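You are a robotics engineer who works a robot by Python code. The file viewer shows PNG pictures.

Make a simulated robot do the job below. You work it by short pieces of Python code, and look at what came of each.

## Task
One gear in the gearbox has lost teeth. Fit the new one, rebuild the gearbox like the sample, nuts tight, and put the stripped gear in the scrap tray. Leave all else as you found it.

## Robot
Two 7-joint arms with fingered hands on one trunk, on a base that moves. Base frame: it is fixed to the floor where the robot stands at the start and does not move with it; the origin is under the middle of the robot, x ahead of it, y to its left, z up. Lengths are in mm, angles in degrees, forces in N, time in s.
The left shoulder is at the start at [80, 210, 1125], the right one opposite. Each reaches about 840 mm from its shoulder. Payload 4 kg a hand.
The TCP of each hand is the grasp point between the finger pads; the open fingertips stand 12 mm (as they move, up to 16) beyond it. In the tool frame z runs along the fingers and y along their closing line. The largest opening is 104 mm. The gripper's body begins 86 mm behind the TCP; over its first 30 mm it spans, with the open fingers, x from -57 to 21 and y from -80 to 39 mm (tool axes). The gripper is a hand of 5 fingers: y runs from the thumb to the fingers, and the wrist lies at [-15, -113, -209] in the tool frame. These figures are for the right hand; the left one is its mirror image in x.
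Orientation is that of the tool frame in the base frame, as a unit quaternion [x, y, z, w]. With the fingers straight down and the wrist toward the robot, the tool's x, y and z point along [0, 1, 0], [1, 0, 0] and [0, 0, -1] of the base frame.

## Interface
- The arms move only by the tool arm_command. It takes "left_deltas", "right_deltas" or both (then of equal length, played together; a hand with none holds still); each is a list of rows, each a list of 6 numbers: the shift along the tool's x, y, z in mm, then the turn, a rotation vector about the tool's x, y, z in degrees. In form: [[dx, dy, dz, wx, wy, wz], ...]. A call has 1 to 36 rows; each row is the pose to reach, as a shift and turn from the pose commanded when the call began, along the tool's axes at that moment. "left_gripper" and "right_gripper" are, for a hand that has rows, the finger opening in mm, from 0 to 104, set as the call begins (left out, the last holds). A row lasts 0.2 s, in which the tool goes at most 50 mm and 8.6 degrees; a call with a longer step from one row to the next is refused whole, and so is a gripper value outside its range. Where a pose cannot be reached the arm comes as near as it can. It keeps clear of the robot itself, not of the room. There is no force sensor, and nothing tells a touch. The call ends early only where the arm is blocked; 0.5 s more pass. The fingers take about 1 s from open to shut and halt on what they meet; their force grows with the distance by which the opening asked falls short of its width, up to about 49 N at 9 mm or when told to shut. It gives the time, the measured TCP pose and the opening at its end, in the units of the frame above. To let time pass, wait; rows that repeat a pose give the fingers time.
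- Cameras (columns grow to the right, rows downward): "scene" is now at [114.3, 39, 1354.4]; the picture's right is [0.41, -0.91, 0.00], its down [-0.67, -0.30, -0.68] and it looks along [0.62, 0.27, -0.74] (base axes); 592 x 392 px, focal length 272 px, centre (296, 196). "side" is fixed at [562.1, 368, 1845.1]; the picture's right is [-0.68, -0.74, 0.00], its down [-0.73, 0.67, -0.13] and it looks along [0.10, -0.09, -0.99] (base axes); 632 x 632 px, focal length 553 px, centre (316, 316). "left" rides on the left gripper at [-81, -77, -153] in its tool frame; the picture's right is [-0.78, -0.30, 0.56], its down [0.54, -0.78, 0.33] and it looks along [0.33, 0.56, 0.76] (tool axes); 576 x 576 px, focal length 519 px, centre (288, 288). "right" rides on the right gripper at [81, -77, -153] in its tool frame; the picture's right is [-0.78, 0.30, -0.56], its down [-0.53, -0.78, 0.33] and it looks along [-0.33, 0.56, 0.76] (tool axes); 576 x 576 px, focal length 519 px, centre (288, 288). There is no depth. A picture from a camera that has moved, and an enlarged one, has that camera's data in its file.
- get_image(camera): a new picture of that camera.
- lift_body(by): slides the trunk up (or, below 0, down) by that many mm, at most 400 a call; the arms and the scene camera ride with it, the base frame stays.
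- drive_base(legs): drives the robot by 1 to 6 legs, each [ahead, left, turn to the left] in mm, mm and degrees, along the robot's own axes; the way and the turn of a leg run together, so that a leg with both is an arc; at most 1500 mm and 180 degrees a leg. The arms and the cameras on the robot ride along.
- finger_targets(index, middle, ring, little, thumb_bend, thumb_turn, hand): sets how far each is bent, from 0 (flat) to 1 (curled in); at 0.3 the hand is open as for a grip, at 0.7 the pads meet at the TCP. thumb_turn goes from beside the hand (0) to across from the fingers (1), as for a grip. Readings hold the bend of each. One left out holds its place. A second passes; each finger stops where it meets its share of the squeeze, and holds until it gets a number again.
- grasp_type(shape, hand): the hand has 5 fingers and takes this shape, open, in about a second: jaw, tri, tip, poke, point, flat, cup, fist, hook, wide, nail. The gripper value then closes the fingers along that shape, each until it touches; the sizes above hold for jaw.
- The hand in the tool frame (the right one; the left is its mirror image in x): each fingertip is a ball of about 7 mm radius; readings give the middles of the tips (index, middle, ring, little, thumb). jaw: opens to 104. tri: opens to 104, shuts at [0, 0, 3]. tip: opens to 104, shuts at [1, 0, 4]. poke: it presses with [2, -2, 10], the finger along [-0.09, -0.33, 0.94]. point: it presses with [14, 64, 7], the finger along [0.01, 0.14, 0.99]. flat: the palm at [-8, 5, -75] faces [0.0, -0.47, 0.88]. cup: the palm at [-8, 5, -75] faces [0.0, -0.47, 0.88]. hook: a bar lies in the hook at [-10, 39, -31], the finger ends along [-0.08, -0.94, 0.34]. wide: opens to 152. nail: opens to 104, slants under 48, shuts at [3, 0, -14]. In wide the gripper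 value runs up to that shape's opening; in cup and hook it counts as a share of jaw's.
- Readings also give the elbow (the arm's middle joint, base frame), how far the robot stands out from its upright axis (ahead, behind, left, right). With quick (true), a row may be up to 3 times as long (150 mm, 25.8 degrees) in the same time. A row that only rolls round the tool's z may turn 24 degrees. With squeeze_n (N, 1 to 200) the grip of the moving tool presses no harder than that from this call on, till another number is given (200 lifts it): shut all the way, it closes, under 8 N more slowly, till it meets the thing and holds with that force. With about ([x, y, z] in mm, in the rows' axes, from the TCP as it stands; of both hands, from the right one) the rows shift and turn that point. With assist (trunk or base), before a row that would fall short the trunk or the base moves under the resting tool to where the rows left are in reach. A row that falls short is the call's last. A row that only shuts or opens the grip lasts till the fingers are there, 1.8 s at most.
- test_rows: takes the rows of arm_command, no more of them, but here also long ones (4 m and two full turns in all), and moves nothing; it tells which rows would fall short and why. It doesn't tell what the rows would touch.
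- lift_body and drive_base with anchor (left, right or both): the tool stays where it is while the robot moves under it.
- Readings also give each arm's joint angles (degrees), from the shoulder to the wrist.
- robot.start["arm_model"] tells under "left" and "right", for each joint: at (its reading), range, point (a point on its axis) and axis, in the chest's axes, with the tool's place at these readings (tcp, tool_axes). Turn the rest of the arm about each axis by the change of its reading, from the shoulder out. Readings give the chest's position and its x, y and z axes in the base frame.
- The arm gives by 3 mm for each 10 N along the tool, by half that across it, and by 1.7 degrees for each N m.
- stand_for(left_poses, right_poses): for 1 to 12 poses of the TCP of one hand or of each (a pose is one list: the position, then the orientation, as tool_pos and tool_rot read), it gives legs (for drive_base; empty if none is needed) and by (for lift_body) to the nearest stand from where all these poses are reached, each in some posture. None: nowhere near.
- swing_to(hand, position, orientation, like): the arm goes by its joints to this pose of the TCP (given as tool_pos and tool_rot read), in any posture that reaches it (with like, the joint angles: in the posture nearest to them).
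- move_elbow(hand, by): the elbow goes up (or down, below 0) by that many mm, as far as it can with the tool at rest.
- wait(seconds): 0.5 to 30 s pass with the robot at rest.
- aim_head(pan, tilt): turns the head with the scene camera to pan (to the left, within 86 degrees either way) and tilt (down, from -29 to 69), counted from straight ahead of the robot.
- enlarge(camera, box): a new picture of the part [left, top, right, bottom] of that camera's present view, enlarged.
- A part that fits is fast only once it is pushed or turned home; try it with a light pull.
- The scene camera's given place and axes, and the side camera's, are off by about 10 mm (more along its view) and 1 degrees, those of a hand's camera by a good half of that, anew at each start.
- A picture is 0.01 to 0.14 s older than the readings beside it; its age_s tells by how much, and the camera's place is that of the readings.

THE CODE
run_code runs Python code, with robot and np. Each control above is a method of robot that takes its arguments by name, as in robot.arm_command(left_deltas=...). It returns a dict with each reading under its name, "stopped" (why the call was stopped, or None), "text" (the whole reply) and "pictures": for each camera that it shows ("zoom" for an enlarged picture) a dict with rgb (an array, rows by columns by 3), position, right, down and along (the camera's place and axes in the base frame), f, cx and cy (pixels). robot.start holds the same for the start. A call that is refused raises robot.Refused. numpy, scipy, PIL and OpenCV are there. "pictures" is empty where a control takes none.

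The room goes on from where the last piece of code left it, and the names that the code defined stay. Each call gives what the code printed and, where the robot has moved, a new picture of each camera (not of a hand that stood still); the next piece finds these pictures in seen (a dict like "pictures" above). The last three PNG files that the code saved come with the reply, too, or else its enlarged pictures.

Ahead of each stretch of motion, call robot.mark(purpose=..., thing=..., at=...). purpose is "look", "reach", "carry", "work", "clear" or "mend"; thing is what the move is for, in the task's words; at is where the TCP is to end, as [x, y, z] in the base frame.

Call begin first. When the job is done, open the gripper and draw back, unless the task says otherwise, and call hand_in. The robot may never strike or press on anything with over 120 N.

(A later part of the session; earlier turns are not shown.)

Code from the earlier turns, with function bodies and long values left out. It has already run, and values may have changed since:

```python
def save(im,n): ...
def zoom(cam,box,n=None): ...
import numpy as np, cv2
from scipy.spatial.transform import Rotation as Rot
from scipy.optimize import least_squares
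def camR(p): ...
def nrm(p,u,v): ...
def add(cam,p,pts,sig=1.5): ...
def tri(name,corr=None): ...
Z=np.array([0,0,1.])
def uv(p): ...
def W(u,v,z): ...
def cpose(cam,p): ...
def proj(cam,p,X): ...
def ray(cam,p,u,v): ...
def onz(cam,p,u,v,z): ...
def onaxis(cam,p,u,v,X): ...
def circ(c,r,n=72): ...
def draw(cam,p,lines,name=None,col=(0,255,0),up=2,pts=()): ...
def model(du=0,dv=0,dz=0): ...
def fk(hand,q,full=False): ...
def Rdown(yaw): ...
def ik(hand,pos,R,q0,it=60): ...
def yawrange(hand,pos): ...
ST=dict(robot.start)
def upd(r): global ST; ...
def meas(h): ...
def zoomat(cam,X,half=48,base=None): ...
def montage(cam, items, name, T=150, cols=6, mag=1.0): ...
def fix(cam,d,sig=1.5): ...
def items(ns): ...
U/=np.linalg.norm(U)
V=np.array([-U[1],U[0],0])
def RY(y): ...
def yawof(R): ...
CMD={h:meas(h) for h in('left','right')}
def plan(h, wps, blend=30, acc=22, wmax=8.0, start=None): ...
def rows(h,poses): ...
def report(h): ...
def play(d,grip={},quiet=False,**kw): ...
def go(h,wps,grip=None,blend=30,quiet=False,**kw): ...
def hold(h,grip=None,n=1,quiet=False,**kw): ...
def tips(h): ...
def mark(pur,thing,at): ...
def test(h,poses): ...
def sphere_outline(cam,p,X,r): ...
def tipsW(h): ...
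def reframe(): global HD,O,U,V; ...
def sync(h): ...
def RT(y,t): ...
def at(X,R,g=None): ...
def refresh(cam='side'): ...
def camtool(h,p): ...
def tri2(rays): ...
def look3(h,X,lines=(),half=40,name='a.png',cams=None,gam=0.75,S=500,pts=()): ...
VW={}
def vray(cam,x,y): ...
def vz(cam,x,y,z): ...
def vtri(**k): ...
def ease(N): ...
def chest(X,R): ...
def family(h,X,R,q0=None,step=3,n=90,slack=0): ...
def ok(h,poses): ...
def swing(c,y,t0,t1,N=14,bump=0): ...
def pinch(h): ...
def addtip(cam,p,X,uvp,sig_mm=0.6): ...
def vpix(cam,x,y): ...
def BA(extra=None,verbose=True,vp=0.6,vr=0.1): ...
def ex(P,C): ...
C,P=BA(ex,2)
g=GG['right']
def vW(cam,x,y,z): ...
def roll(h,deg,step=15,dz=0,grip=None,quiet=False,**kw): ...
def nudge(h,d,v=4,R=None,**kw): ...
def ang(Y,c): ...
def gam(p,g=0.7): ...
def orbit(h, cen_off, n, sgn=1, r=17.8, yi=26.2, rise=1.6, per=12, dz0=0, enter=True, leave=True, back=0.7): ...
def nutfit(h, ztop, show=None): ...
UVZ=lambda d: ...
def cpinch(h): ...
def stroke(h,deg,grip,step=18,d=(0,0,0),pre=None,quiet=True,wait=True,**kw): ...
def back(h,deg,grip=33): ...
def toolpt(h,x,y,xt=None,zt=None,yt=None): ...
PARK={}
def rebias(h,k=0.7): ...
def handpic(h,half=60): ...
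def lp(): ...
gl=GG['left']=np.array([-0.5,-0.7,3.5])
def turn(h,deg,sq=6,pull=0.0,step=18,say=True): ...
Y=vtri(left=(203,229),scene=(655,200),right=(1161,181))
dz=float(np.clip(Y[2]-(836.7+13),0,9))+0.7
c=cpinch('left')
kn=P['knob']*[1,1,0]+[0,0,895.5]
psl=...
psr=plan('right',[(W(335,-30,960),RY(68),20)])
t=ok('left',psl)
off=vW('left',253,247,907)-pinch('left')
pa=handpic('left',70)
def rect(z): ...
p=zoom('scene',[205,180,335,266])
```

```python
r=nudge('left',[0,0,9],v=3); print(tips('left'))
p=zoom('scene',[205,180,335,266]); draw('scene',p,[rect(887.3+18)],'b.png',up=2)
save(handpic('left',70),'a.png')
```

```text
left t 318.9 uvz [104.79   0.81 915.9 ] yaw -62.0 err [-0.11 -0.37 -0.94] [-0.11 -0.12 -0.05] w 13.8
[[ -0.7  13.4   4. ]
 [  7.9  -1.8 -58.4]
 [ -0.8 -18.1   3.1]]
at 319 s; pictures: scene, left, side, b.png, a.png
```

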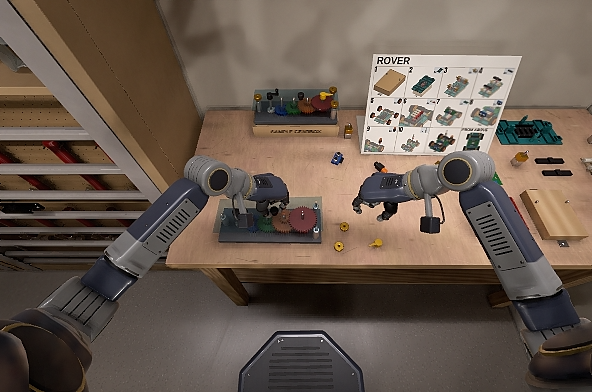

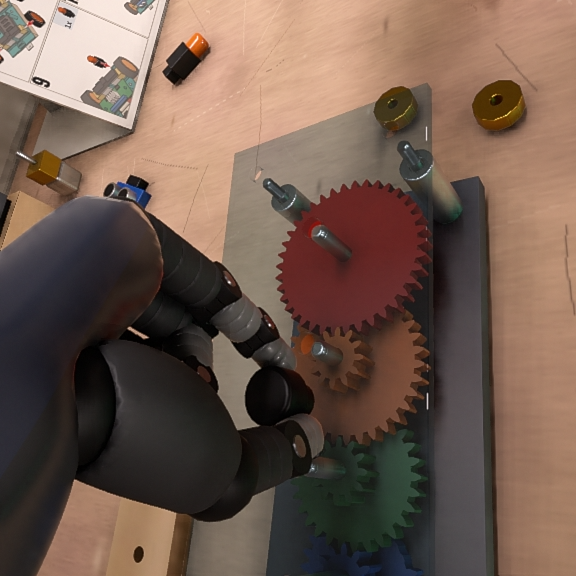

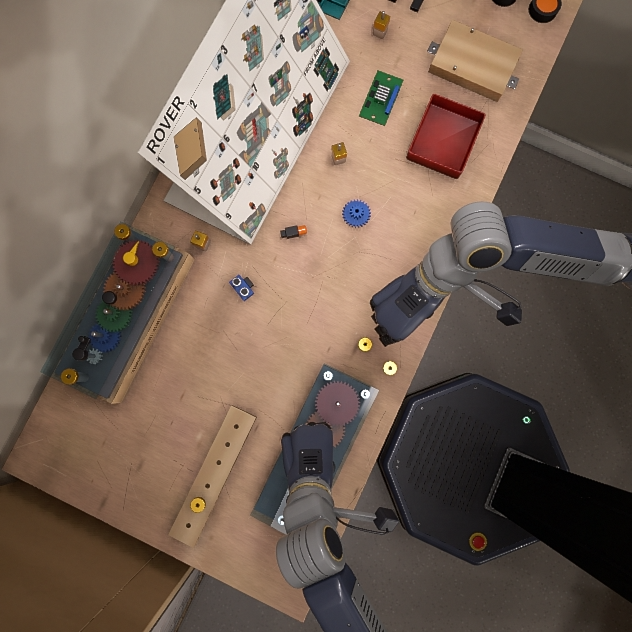

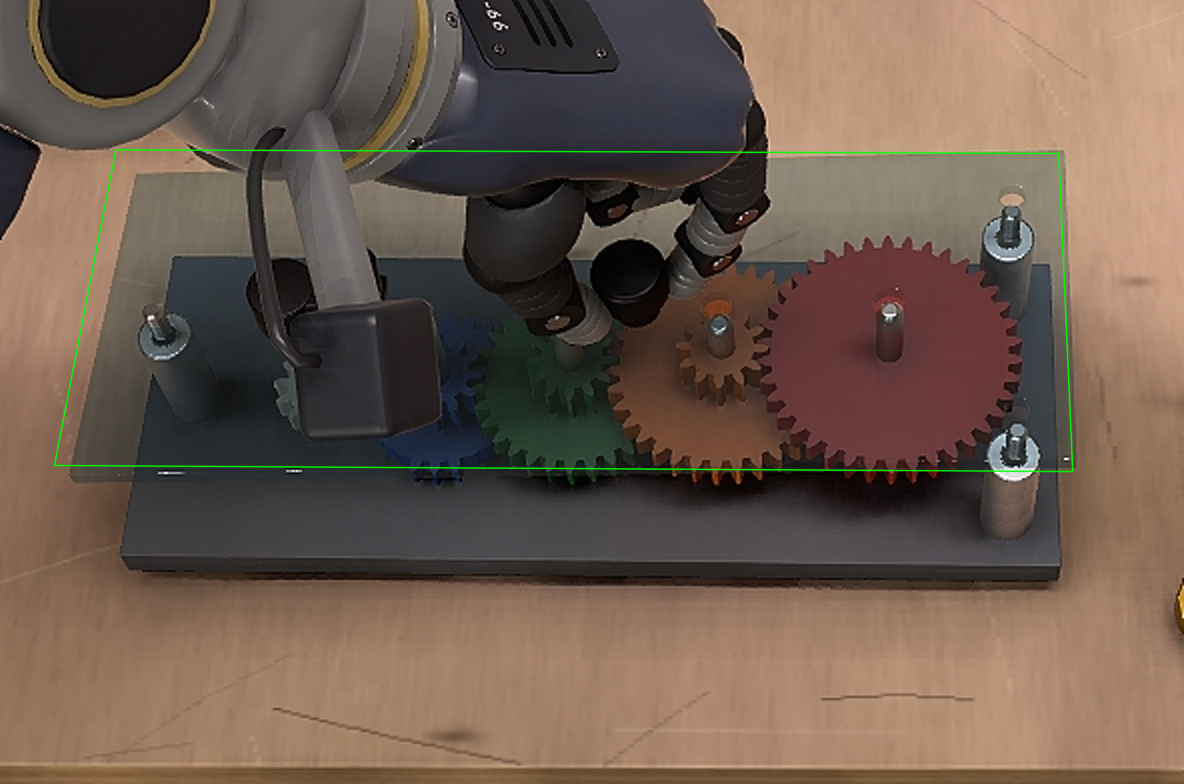

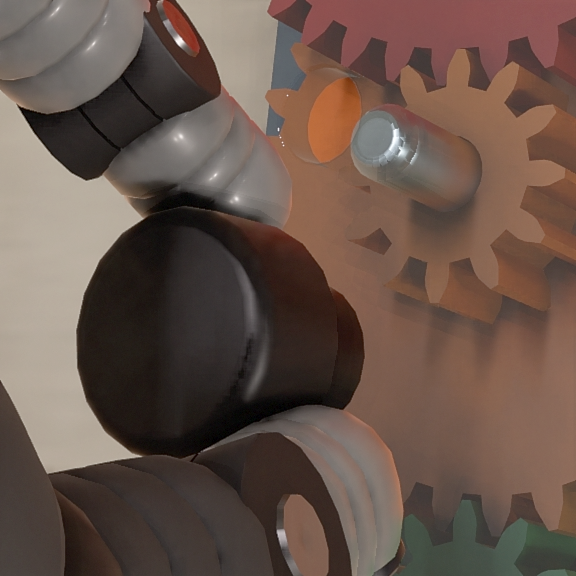

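```python
CV=dict(FL=(-56,52,0),FR=(228,52,0),NL=(-56,-52,0),NR=(228,-52,0),knob=(103,0,20),hA=(-40,0,0),hB=(212,36,0),hC=(212,-36,0),hR=(176,0,0),hO=(126,0,0),hG=(80,0,0),hBl=(38,0,0))
def fitcover(obs,x0=(0,0,900,0,0,0)):
    def pose(x): 
        R=np.array([U,V,Z]).T@Rot.from_rotvec(np.radians(x[3:])).as_matrix(); return lambda q: W(103+x[0],x[1],x[2])+R@(np.array(q,float)-[103,0,0])
    def f(x):
        T=pose(x); r=[]
        for n,(o,d) in obs: r+=list(np.cross(T(CV[n] if isinstance(n,str) else n)-o,d))
        return r
    s=least_squares(f,np.array(x0,float),loss='soft_l1'); T=pose(s.x)
    print('cover shift,z',s.x[:3],'rot u,v,z',s.x[3:],'rms %.2f'%np.sqrt(np.mean(s.fun**2)*3),'| A',uv(T(CV['hA'])),'B',uv(T(CV['hB'])),'C',uv(T(CV['hC'])))
    return s.x,T
p=zoom('scene',[205,180,335,266]); pl=seen['left']
obs=[(n,ray('scene',p,a/2,b/2)) for n,(a,b) in dict(FL=(135,173),FR=(1063,150),NL=(71,475),NR=(1074,459),knob=(628,272)).items()]+[(n,ray('left',pl,a,b)) for n,(a,b) in dict(FR=(235,154),NR=(428,84),knob=(268,398)).items()]
x,T=fitcover(obs)
save(np.zeros((8,8,3),np.uint8),'a.png')
```

```text
cover shift,z [  0.48   1.05 900.92] rot u,v,z [-2.58 -3.95 -0.67] rms 0.87 | A [-39.17   2.49 891.04] B [212.68  35.92 906.85] C [211.74 -36.01 910.06]
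at 319 s; pictures: a.png
```

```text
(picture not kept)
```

```python
def rotw(vec): return Rot.from_rotvec(np.radians(vec[0]*U+vec[1]*V+vec[2]*Z)).as_matrix()
c=cpinch('left'); R1=rotw([2.6,4.0,0.5])@CMD['left'][1]
mark('carry','cover',at(c+[0,0,30],R1,gl))
r=go('left',[(at(c+[0,0,6]-0.8*V,R1,gl),R1,2.5),(at(c+[0,0,30]-0.8*V,R1,gl),R1,7)],blend=3); print(tips('left'))
p=zoom('scene',[205,176,335,262]); draw('scene',p,[rect(931)],'b.png',up=2)
save(handpic('left',70),'a.png')
```

```text
left t 320.5 uvz [105.01  -1.1  946.7 ] yaw -61.7 err [-0.13 -1.33 -0.14] [ 0.25  0.08 -0.25] w 13.4
[[ -0.7  13.4   4. ]
 [  7.9  -1.8 -58.4]
 [ -0.8 -18.1   3.1]]
at 321 s; pictures: scene, left, side, b.png, a.png
```

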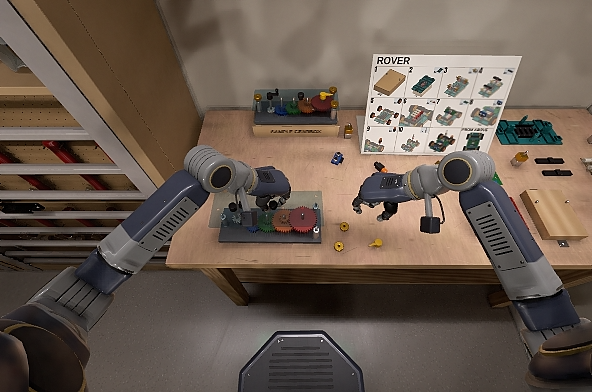

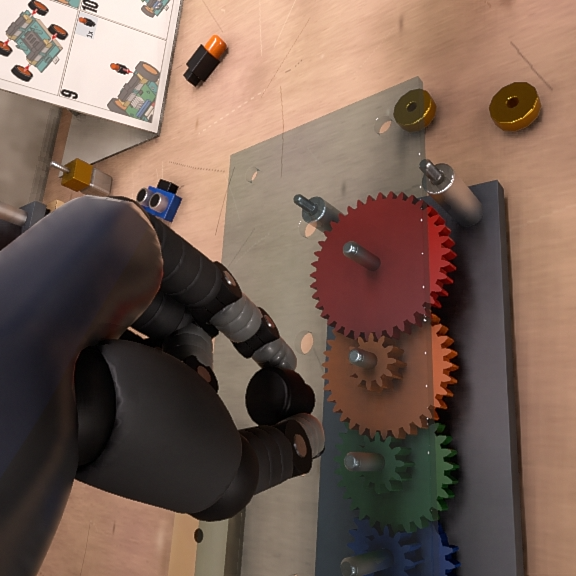

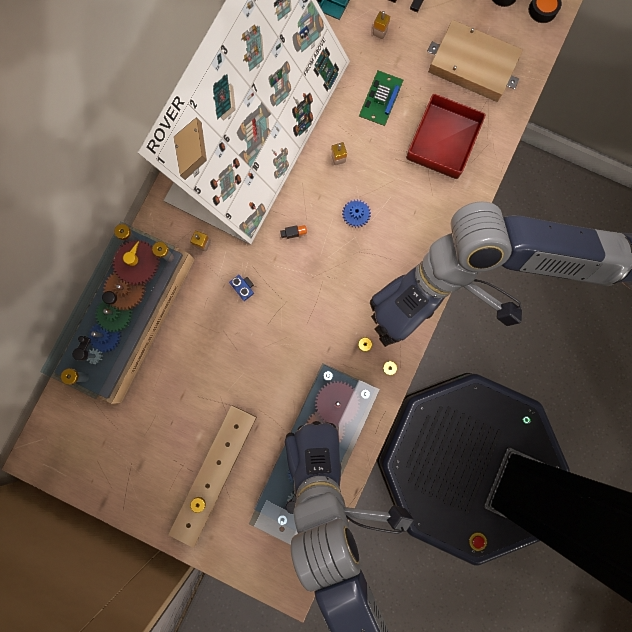

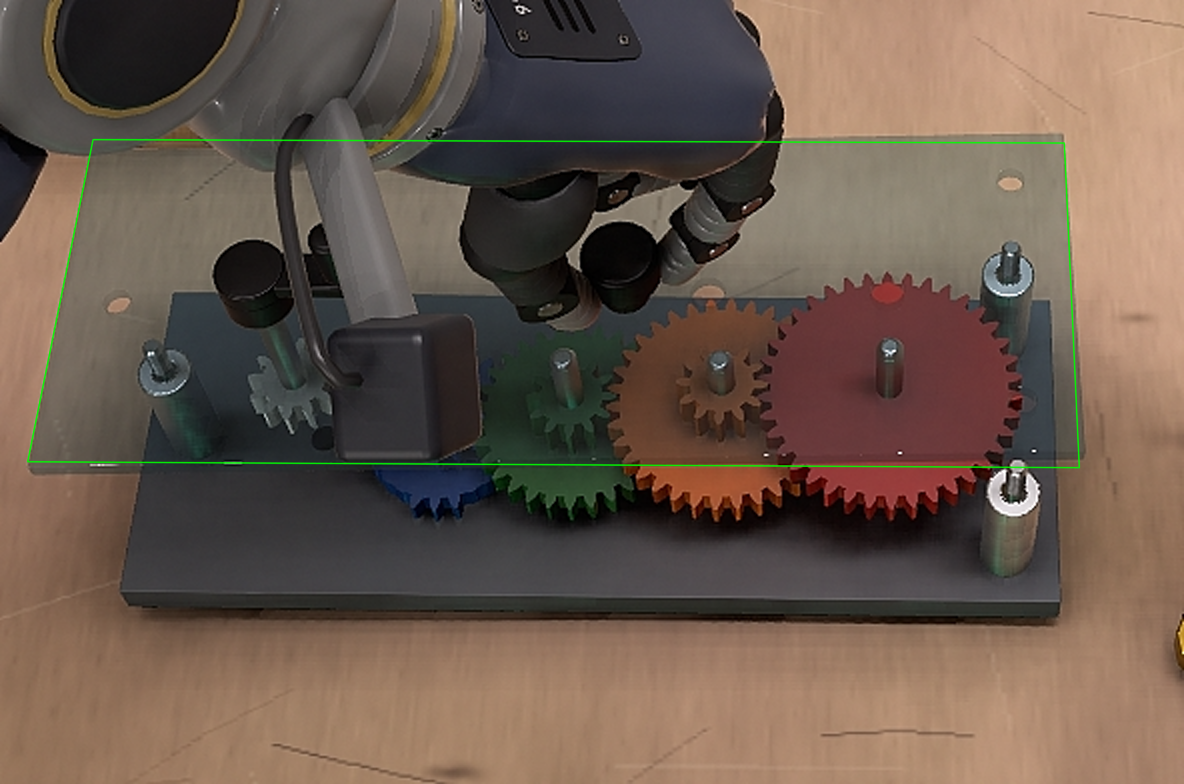

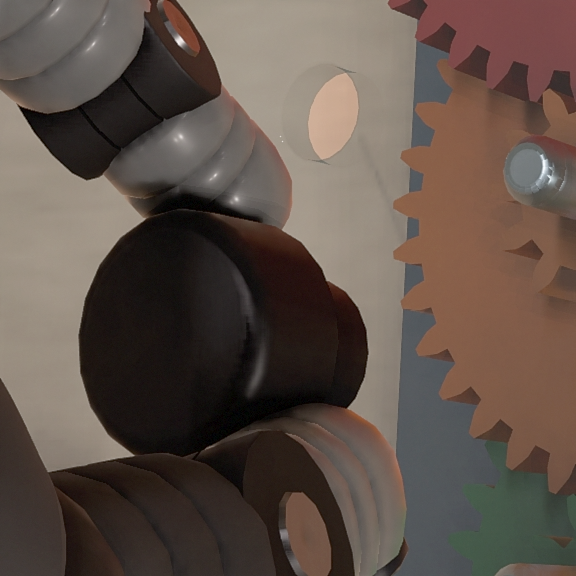

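```python
p=zoom('scene',[155,240,245,300]); 
draw('scene',p,[np.array([W(-190,v,821),W(100,v,821)]) for v in (-110,-120)]+[np.array([W(-190,-130,821),W(-190,50,821)])],'a.png',up=1.5)
p=zoom('side',[260,560,340,632]); draw('side',p,[np.array([W(-190,v,821),W(100,v,821)]) for v in (-110,-120)]+[np.array([W(-190,-130,821),W(-190,50,821)])],'b.png',up=0.7)
```

```text
at 321 s; pictures: a.png, b.png
```

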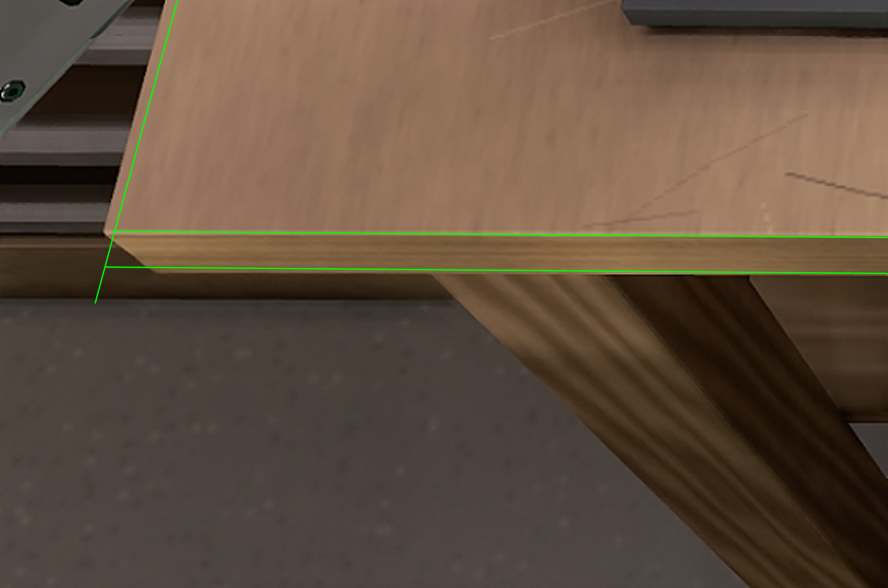

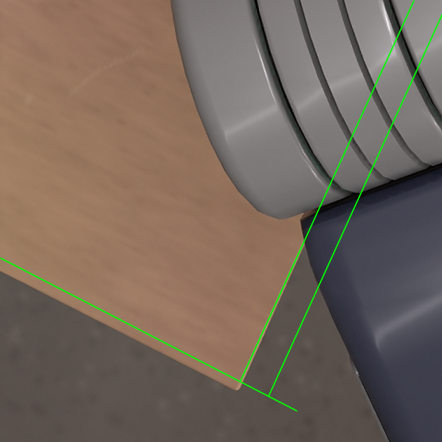

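```python
c=cpinch('left'); R1=rotw([1.5,1.0,0])@CMD['left'][1]
def Rz(a): return Rot.from_rotvec([0,0,np.radians(a)]).as_matrix()
R2=Rz(90)@R1
tp=W(-126,-33,826+12)
mark('carry','cover',at(tp,R2,gl))
ps_=plan('left',[(at(c+[0,0,58],R1,gl),R1,20),(at(W(-126,-33,1000),R2,gl),R2,30),(at(tp+[0,0,72],R2,gl),R2,22)],blend=22)
t=ok('left',ps_); print(len(ps_),t)
if 'every' in t: r=play({'left':ps_}); print(tips('left'))
p=zoom('scene',[135,180,265,290]); save(gam(p,0.85),'b.png')
p=zoom('side',[160,490,340,632]); save(gam(p,0.85),'a.png')
```

```text
19 every row is in reach
left t 324.8 uvz [-125.    -28.73  913.9 ] yaw 28.7 err [1.53 3.59 0.4 ] [0.36 0.18 0.05] w 13.9
[[ -1.1  12.7   3.5]
 [  7.9  -1.8 -58.4]
 [ -0.2 -16.6   2.9]]
at 325 s; pictures: scene, left, side, b.png, a.png
```

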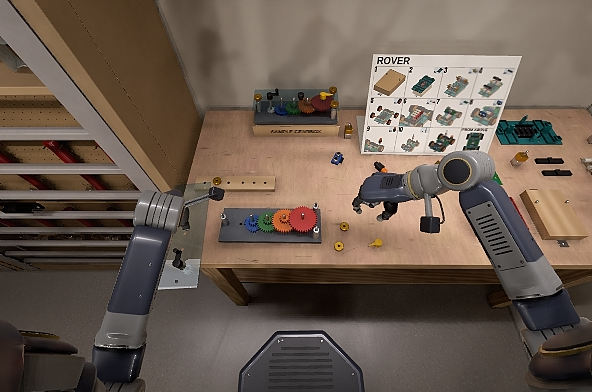

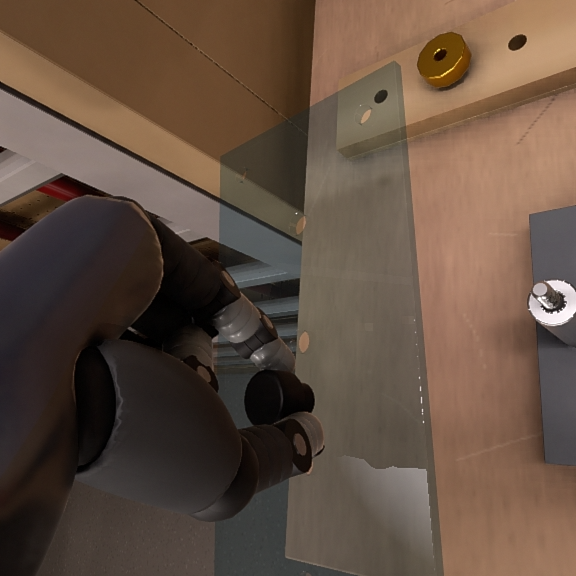

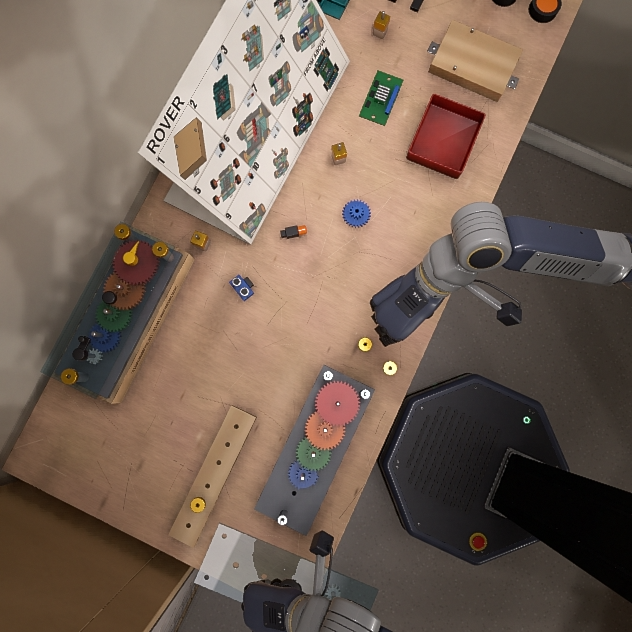

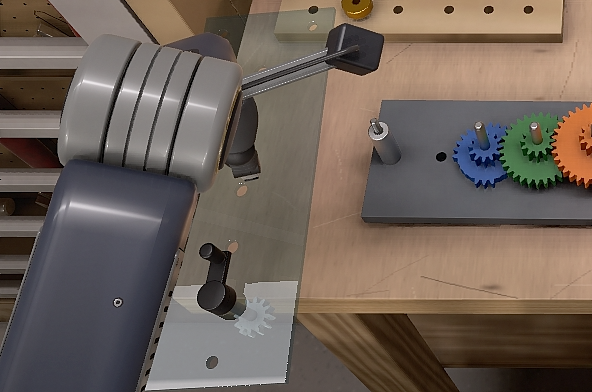

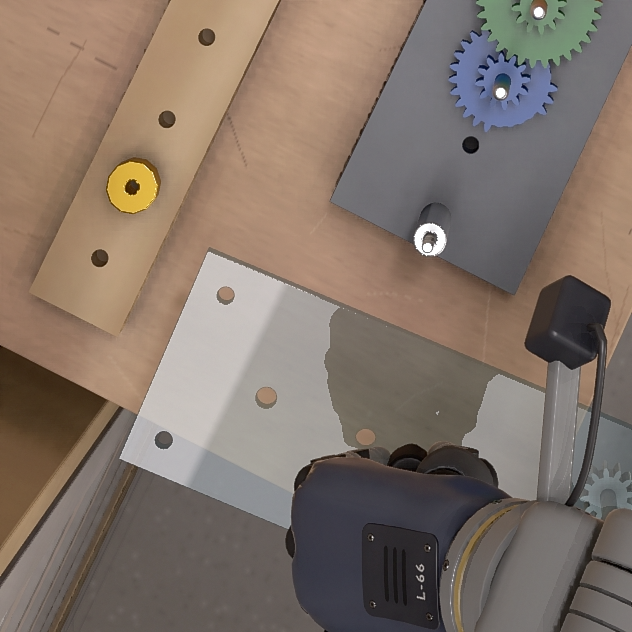

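```python
pc=zoom('scene',[135,180,265,290]); ps=zoom('side',[160,490,340,632]); pl=seen['left']
obs=[(n,ray('side',ps,a,b)) for n,(a,b) in dict(NR=(210,252),FR=(120,459),hC=(226,295),hB=(163,440),hR=(266,397)).items()]+[(n,ray('scene',pc,a,b)) for n,(a,b) in dict(NL=(286,381),hA=(211,362)).items()]+[(n,ray('left',pl,a,b)) for n,(a,b) in dict(FR=(220,155),NR=(396,61),knob=(266,398)).items()]
x,T=fitcover(obs,(-229,-33,898,0,0,90))
Rc=Rot.from_rotvec(np.radians(x[3:])).as_matrix(); print('normal',Rc[:,2],'long axis',Rc[:,0])
Y,e=tri2([ray('side',ps,610,494),ray('scene',pc,254,316)]); print('pinion',uv(Y),e)
save(np.zeros((8,8,3),np.uint8),'a.png')
```

```text
cover shift,z [-229.24  -33.49  900.43] rot u,v,z [-0.57 -5.99 92.62] rms 1.13 | A [-119.23 -176.07  892.13] B [-167.45   73.59  904.11] C [-95.71  76.81 909.41]
normal [-0.07 -0.06  1.  ] long axis [-0.05  1.    0.06]
pinion [-115.44 -132.68  850.39] [np.float64(0.15), np.float64(0.15)]
at 325 s; pictures: a.png
```

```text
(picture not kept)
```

```python
c=cpinch('left'); R3=rotw([-3.6,4.6,-2.0])@CMD['left'][1]
mark('carry','cover',at(c-[0,0,75],R3,gl))
r=go('left',[(at(c-[0,0,40],R3,gl),R3,18),(at(c-[0,0,64],R3,gl),R3,14),(at(c-[0,0,75.5],R3,gl),R3,5)],blend=5); print(tips('left'),uv(pinch('left')))
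p=zoom('scene',[135,180,265,290]); save(gam(p,0.85),'b.png')
save(handpic('left',70),'a.png')
```

```text
left t 326.5 uvz [-127.31  -31.9   838.3 ] yaw 26.9 err [-1.09  0.18  0.32] [ 0.34 -0.02 -0.04] w 14.0
[[ -1.1  12.7   3.5]
 [  7.9  -1.8 -58.4]
 [  0.2 -16.7   3.4]] [-127.09  -32.8   834.82]
at 326 s; pictures: scene, left, side, b.png, a.png
```

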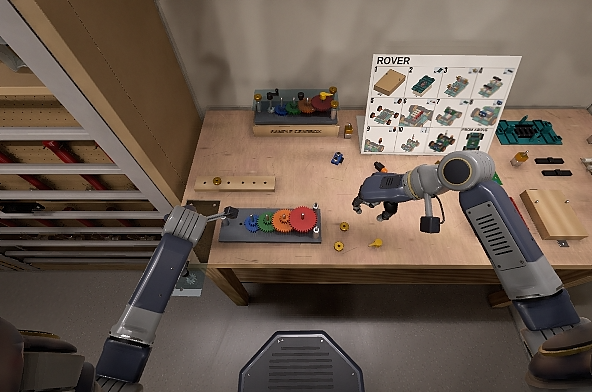

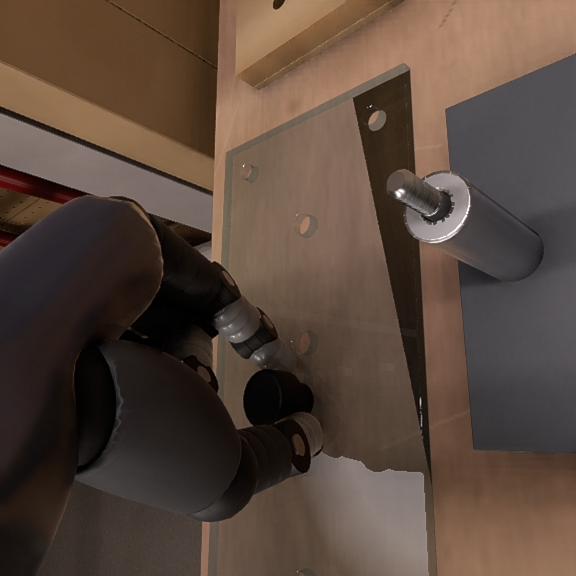

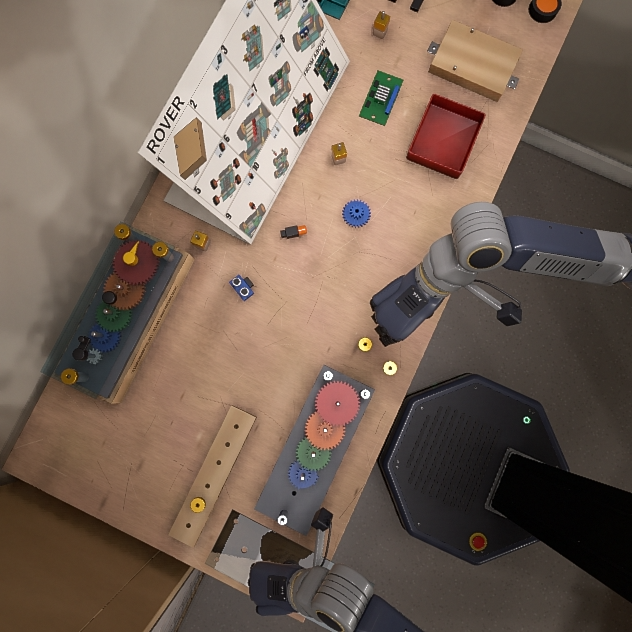

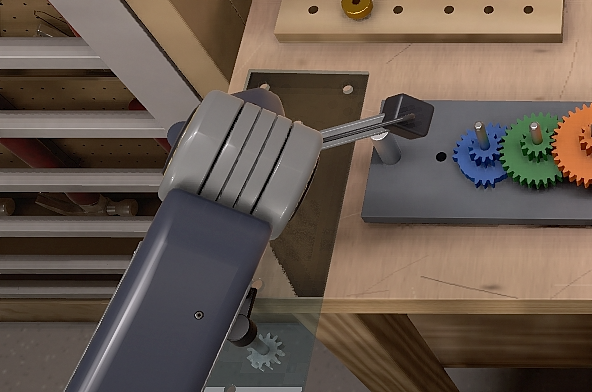

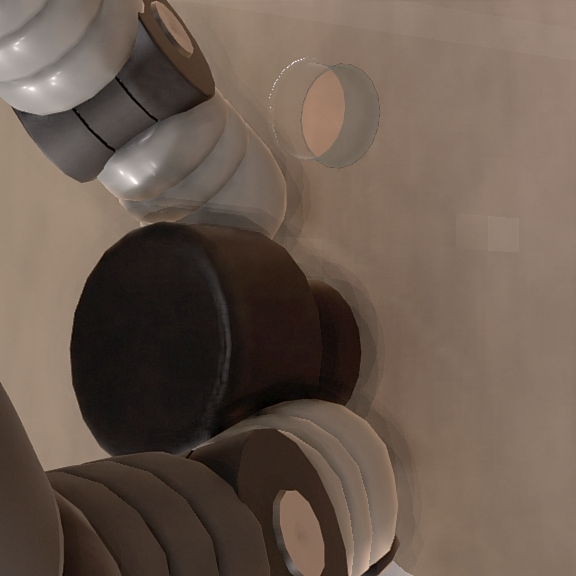

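```python
mark('clear','cover',CMD['left'][0]+[0,0,60])
r=hold('left',31,quiet=True)
rebias('left',0.6); c=cpinch('left')
sb=W(38,0,884)
mark('reach','shaft of the stripped gear',at(sb,RY(-45),gl))
ps_=plan('left',[(at(c+[0,0,115],RY(20),gl),RY(20),30),(at(sb+[0,0,60],RY(-42),gl),RY(-42),35),(at(sb+[0,0,24],RY(-45),gl),RY(-45),15)],blend=[40,15])
t=ok('left',ps_); print(len(ps_),t)
if 'every' in t: r=play({'left':ps_},{'left':None})
look3('left',sb-[0,0,12],name='a.png',cams=['left','scene'],half=55,S=600,pts=[pinch('left')*[1,1,0]+[0,0,892.7]])
```

```text
15 every row is in reach
left t 331.5 uvz [ 36.76   1.72 909.9 ] yaw -45.3 err [-1.38  0.87 -1.6 ] [ 0.18  0.27 -0.26] w 30.2
at 331 s; pictures: scene, left, side, a.png
```

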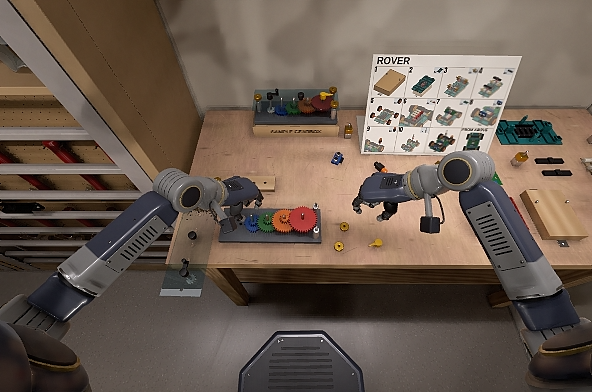

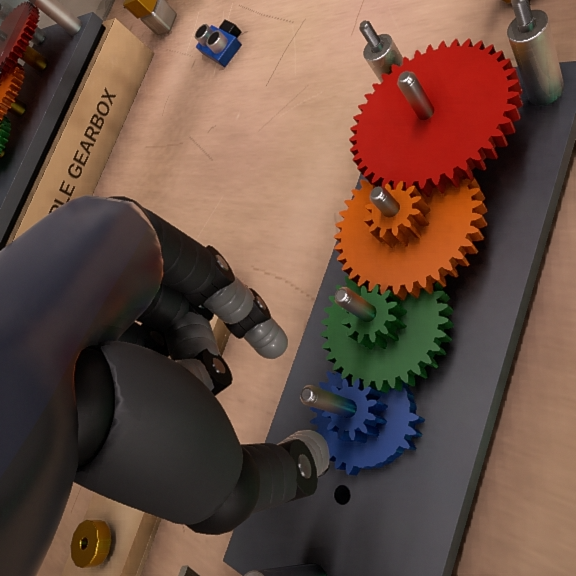

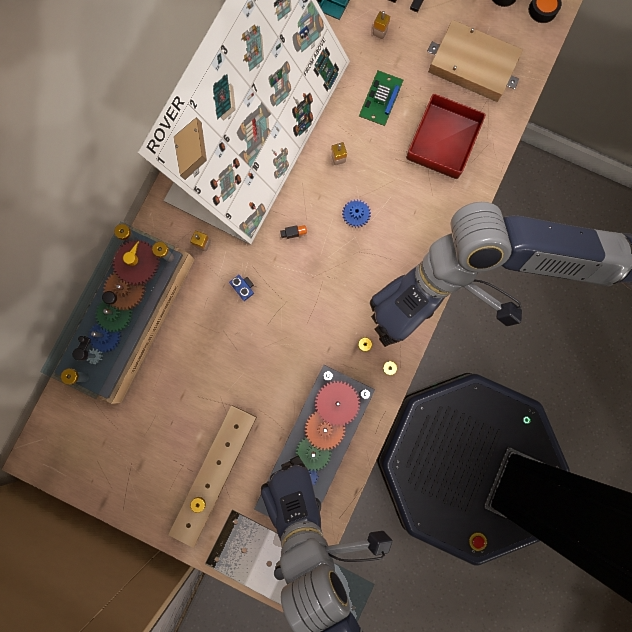

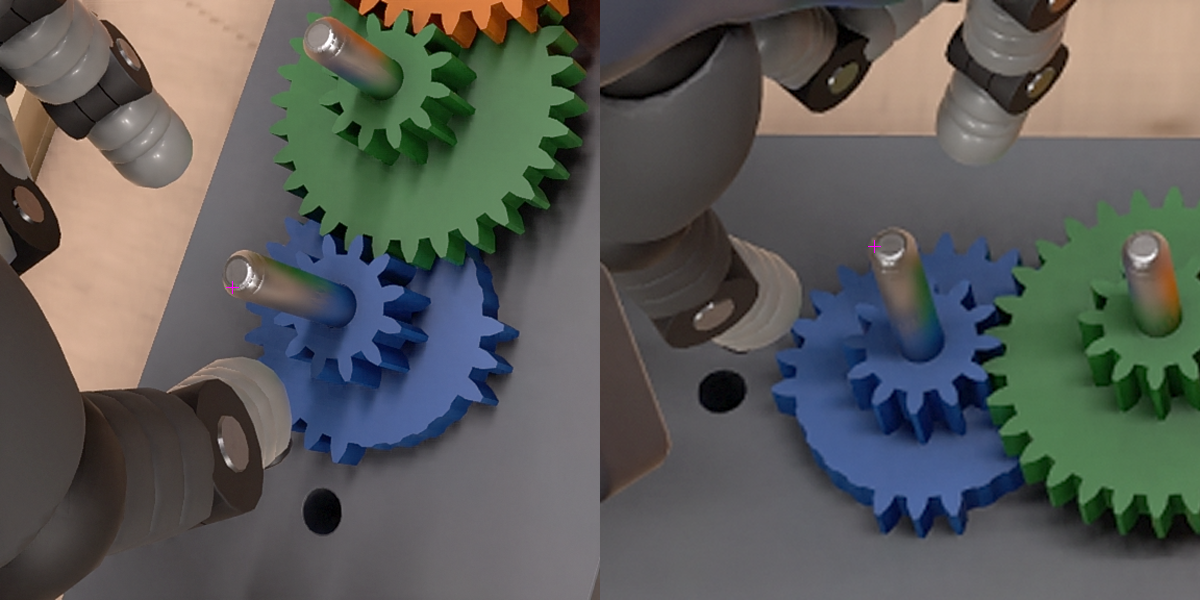

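```python
off=vW('left',238,271,892.7)-pinch('left'); off[2]=883.5-pinch('left')[2]; print(UVZ(off))
r=nudge('left',off,v=9,grip=20)
look3('left',sb,name='a.png',cams=['left','scene'],half=30,S=500,pts=[pinch('left')*[1,1,0]+[0,0,892.7]])
```

```text
[  2.79  -0.06 -22.9 ]
left t 332.5 uvz [ 39.28   2.13 887.6 ] yaw -45.0 err [-1.65  1.34 -1.  ] [ 0.15  0.38 -0.  ] w 21.1
at 332 s; pictures: scene, left, side, a.png
```

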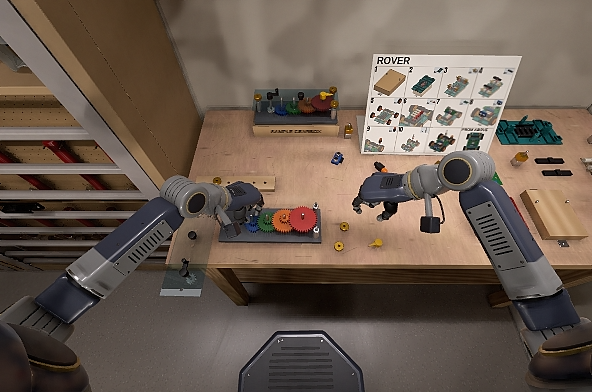

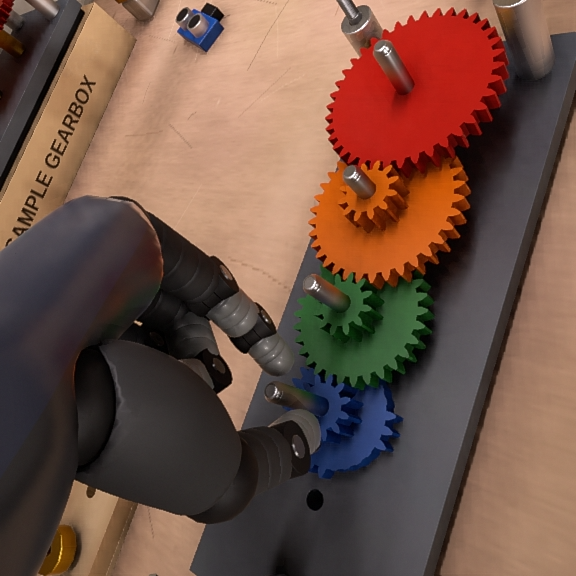

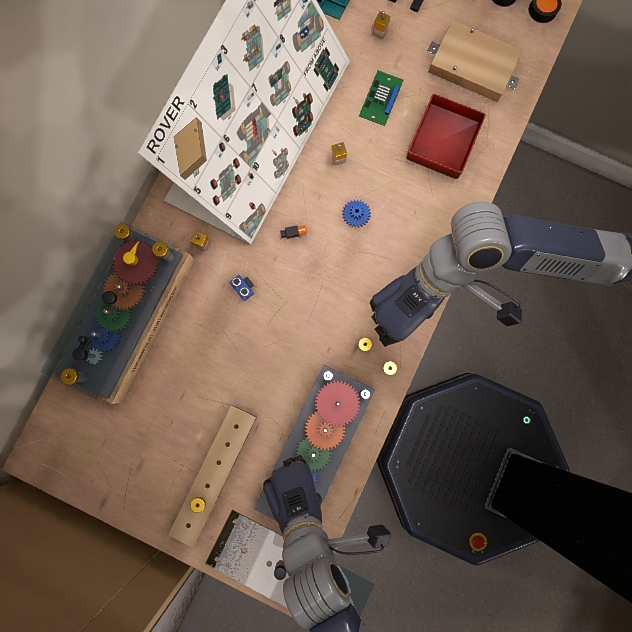

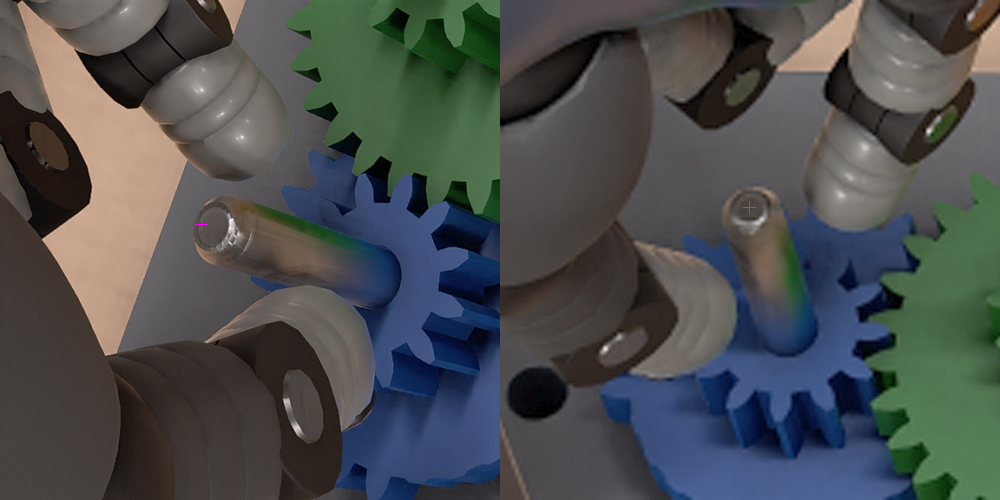

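```python
T_=tipsW('left'); pz=pinch('left')
look3('left',sb,name='a.png',cams=['left'],half=30,S=500,lines=[sphere_outline('left',seen['left'],x,7) for x in T_[[0,2]]],pts=[pz,pz*[1,1,0]+[0,0,892.7],T_[0],T_[2]])
VL=VW['left']
look3('left',sb,name='b.png',cams=['scene','right'],half=30,S=500,lines=[],pts=[pz,pz*[1,1,0]+[0,0,892.7],T_[0],T_[2]])
print(tips('left'))
```

```text
[[ -1.4  15.8   4.6]
 [  7.8  -3.3 -47.5]
 [  0.3 -17.3   2.7]]
at 332 s; pictures: a.png, b.png
```

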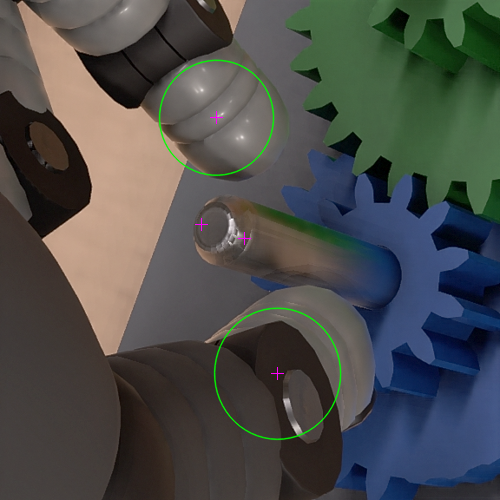

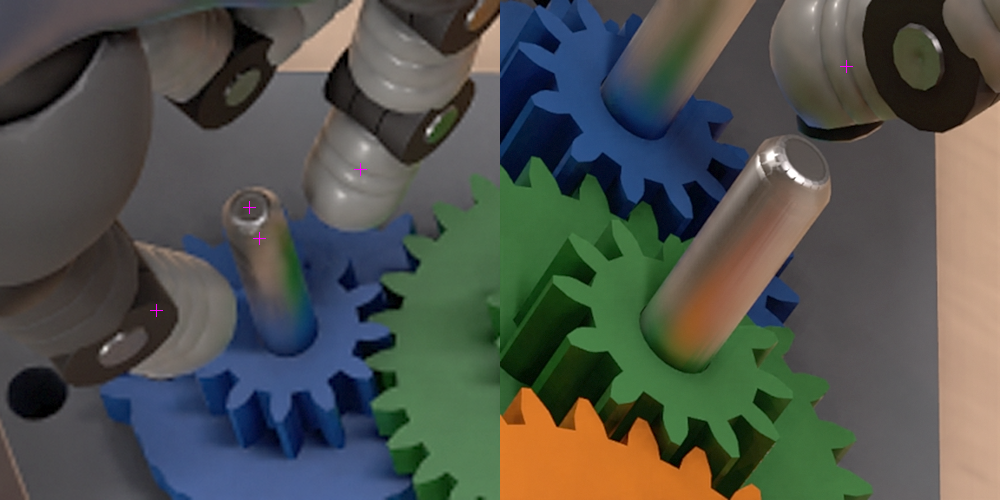

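```python
r=hold('left',0,squeeze_n=5); r=hold('left',0,quiet=True); print(tips('left'))
pa=handpic('left',70)
mark('work','pull the shaft of the stripped gear',CMD['left'][0]+[0,0,14])
if ST['left_gripper_width']>1 and abs(tips('left')[2,0])<2.5:
    r=nudge('left',[0,0,14],v=4); print(tips('left'))
save(np.hstack([pa,handpic('left',70)]),'a.png')
look3('left',sb,name='b.png',cams=['scene'],half=40,S=400)
```

```text
left t 334.0 uvz [ 39.68   1.76 887.6 ] yaw -45.0 err [-1.26  0.97 -1.  ] [ 0.18  0.27 -0.  ] w 0.5
[[ -1.    7.1   3.9]
 [  7.5  -2.9 -54.1]
 [ -0.5  -9.7   2.9]]
left t 335.4 uvz [ 40.49   1.66 901.9 ] yaw -45.0 err [-0.44  0.87 -0.7 ] [ 0.18  0.27 -0.  ] w 1.8
[[ -1.    7.1   3.9]
 [  7.7  -1.1 -57.1]
 [ -0.5  -9.7   2.9]]
at 335 s; pictures: scene, left, side, a.png, b.png
```

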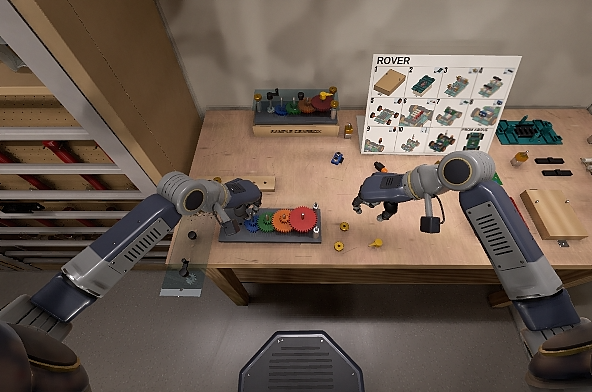

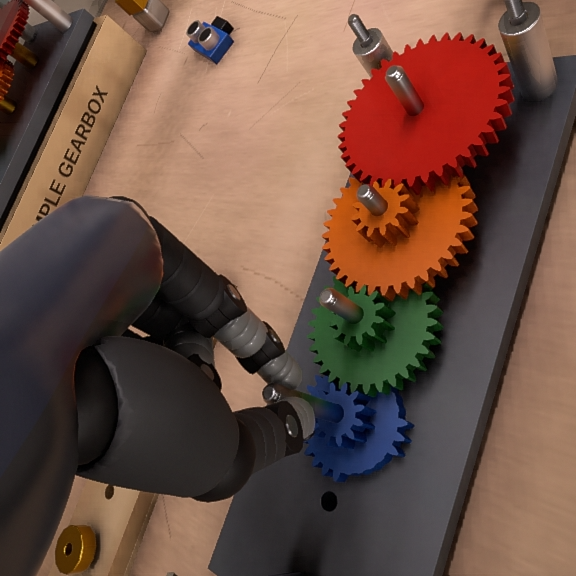

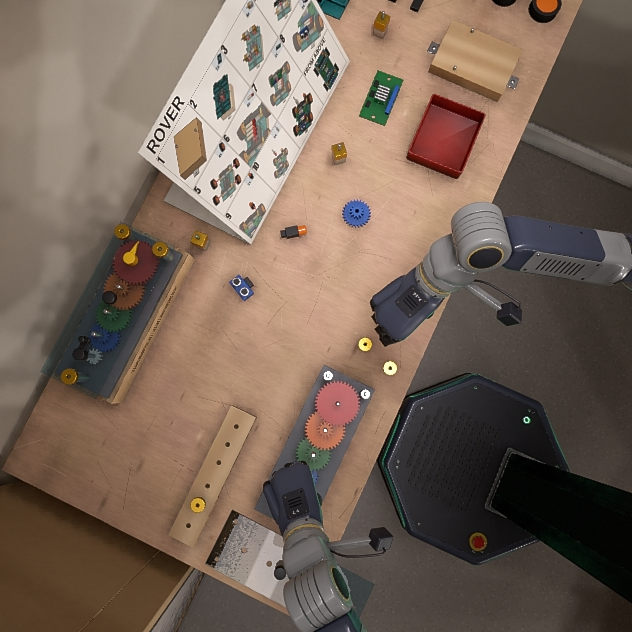

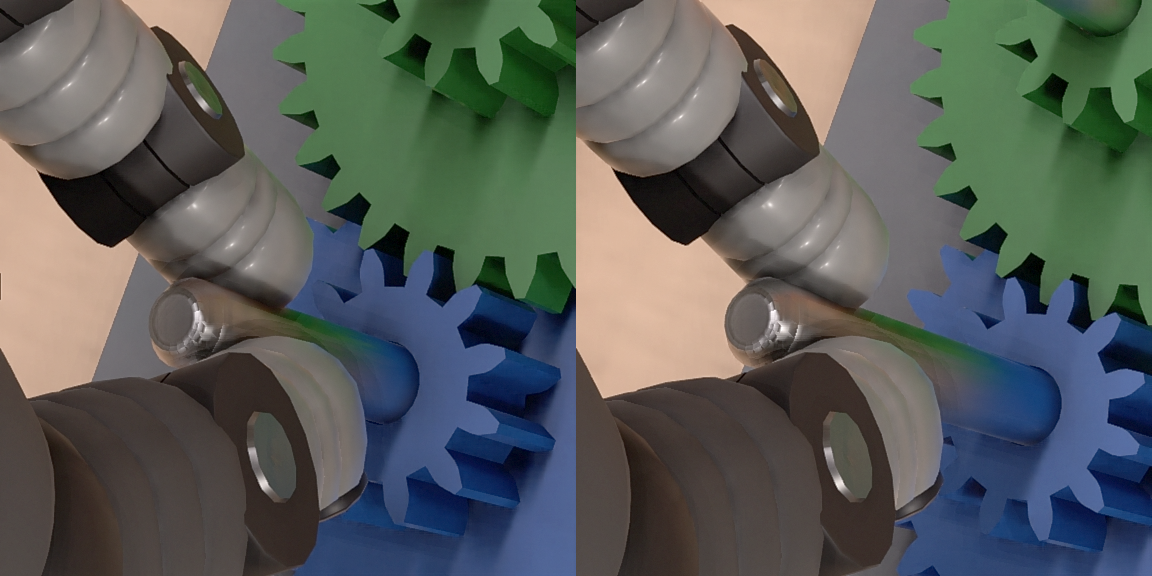

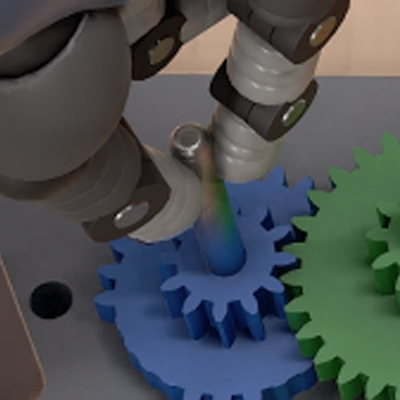

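```python
SH=(CMD['left'][0]-[0,0,14],CMD['left'][1])
c=cpinch('left'); R=CMD['left'][1]
mark('carry','shaft of the stripped gear',at(W(-120,45,955),RY(-50),gl))
r=go('left',[(at(c+[0,0,24],R,gl),R,7),(at(c+[0,0,48],R,gl),R,14)],blend=4)
save(handpic('left',90),'b.png')
look3('left',c+[0,0,10],name='a.png',cams=['left','scene'],half=60,S=500)
```

```text
left t 337.0 uvz [ 41.06   0.9  947.9 ] yaw -45.0 err [ 0.13  0.11 -2.7 ] [ 0.18  0.27 -0.  ] w 1.8
at 337 s; pictures: scene, left, side, b.png, a.png
```

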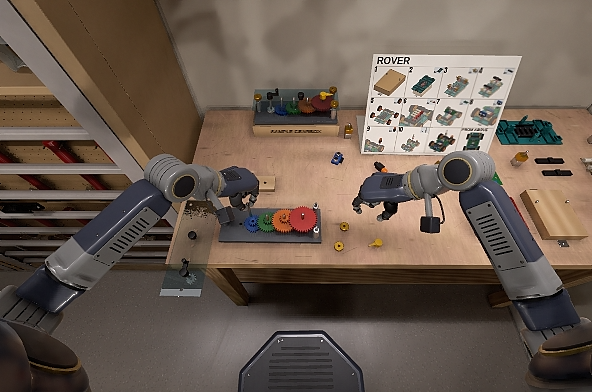

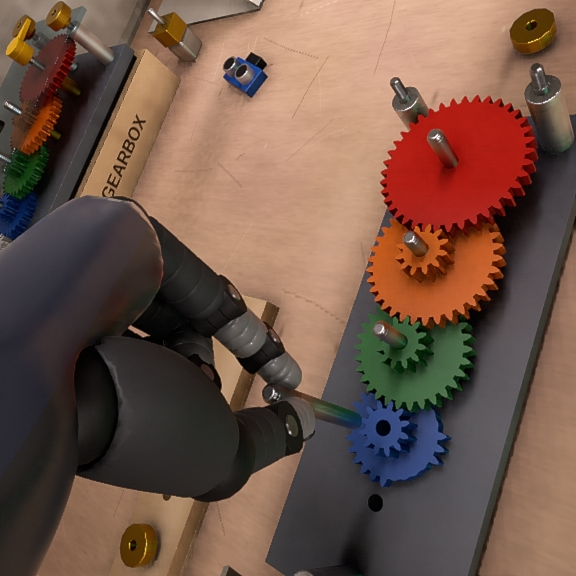

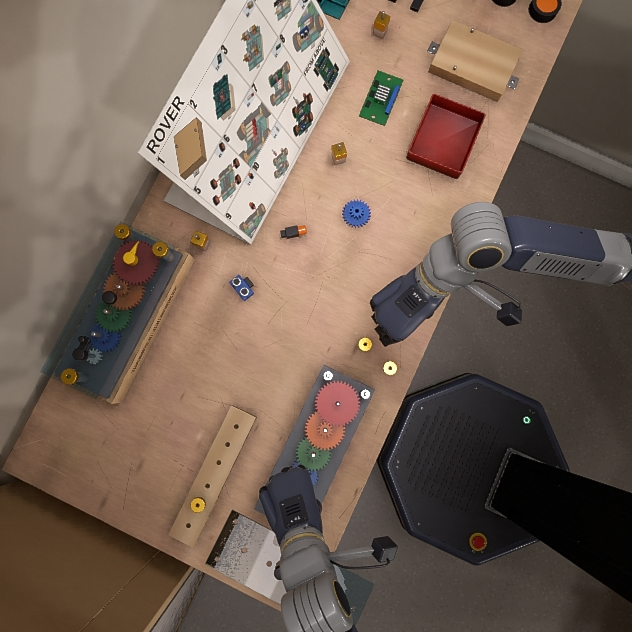

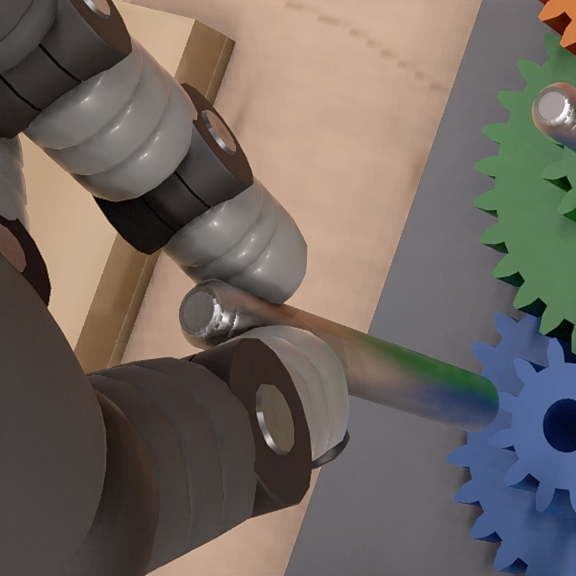

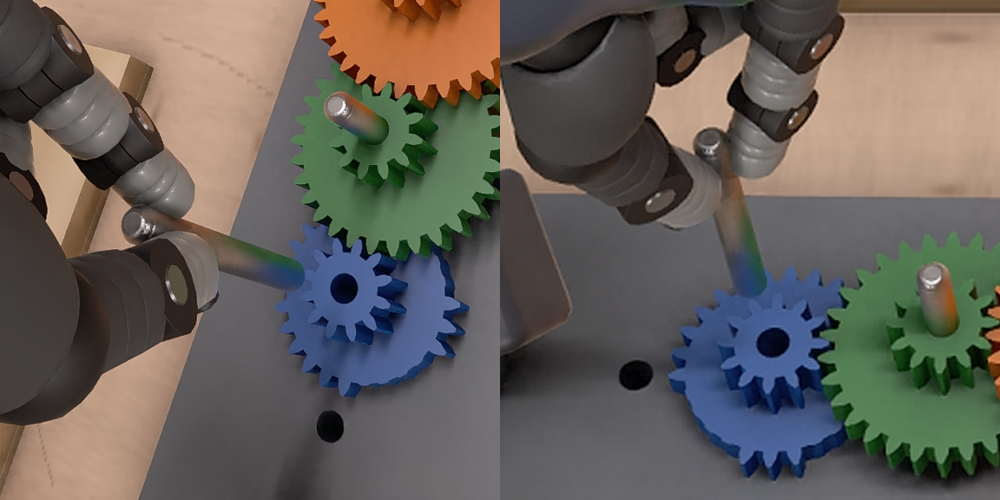

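```python
c=cpinch('left'); R=CMD['left'][1]
psl=plan('left',[(at(W(10,22,972),R,gl),R,25),(at(W(-122,45,960),RY(-52),gl),RY(-52),30)],blend=20)
rebias('right',0.7)
bg=W(38,0,855)
psr=plan('right',[(at(bg+[0,0,85]+15*U,RY(18),g),RY(18),30),(at(bg+[0,0,50],RY(15),g),RY(15),15)],blend=20)
print(len(psl),len(psr),ok('right',psr),ok('left',psl))
mark('reach','stripped gear',at(bg,RY(15),g))
r=play({'left':psl,'right':psr},{'right':38})
look3('right',bg+[0,0,15],name='a.png',cams=['right','left','scene'],half=55,S=500,pts=[pinch('right')*[1,1,0]+[0,0,859.5]])
```

```text
8 13 every row is in reach every row is in reach
left t 340.7 uvz [-122.58   45.37  962.9 ] yaw -51.7 err [-0.82 -0.46 -0.6 ] [0.   0.   0.26] w 0.9
right t 340.7 uvz [ 36.86   3.07 908.8 ] yaw 14.9 err [-1.54  2.24  0.3 ] [ 0.07 -0.25 -0.08] w 37.0
at 341 s; pictures: scene, right, left, side, a.png
```

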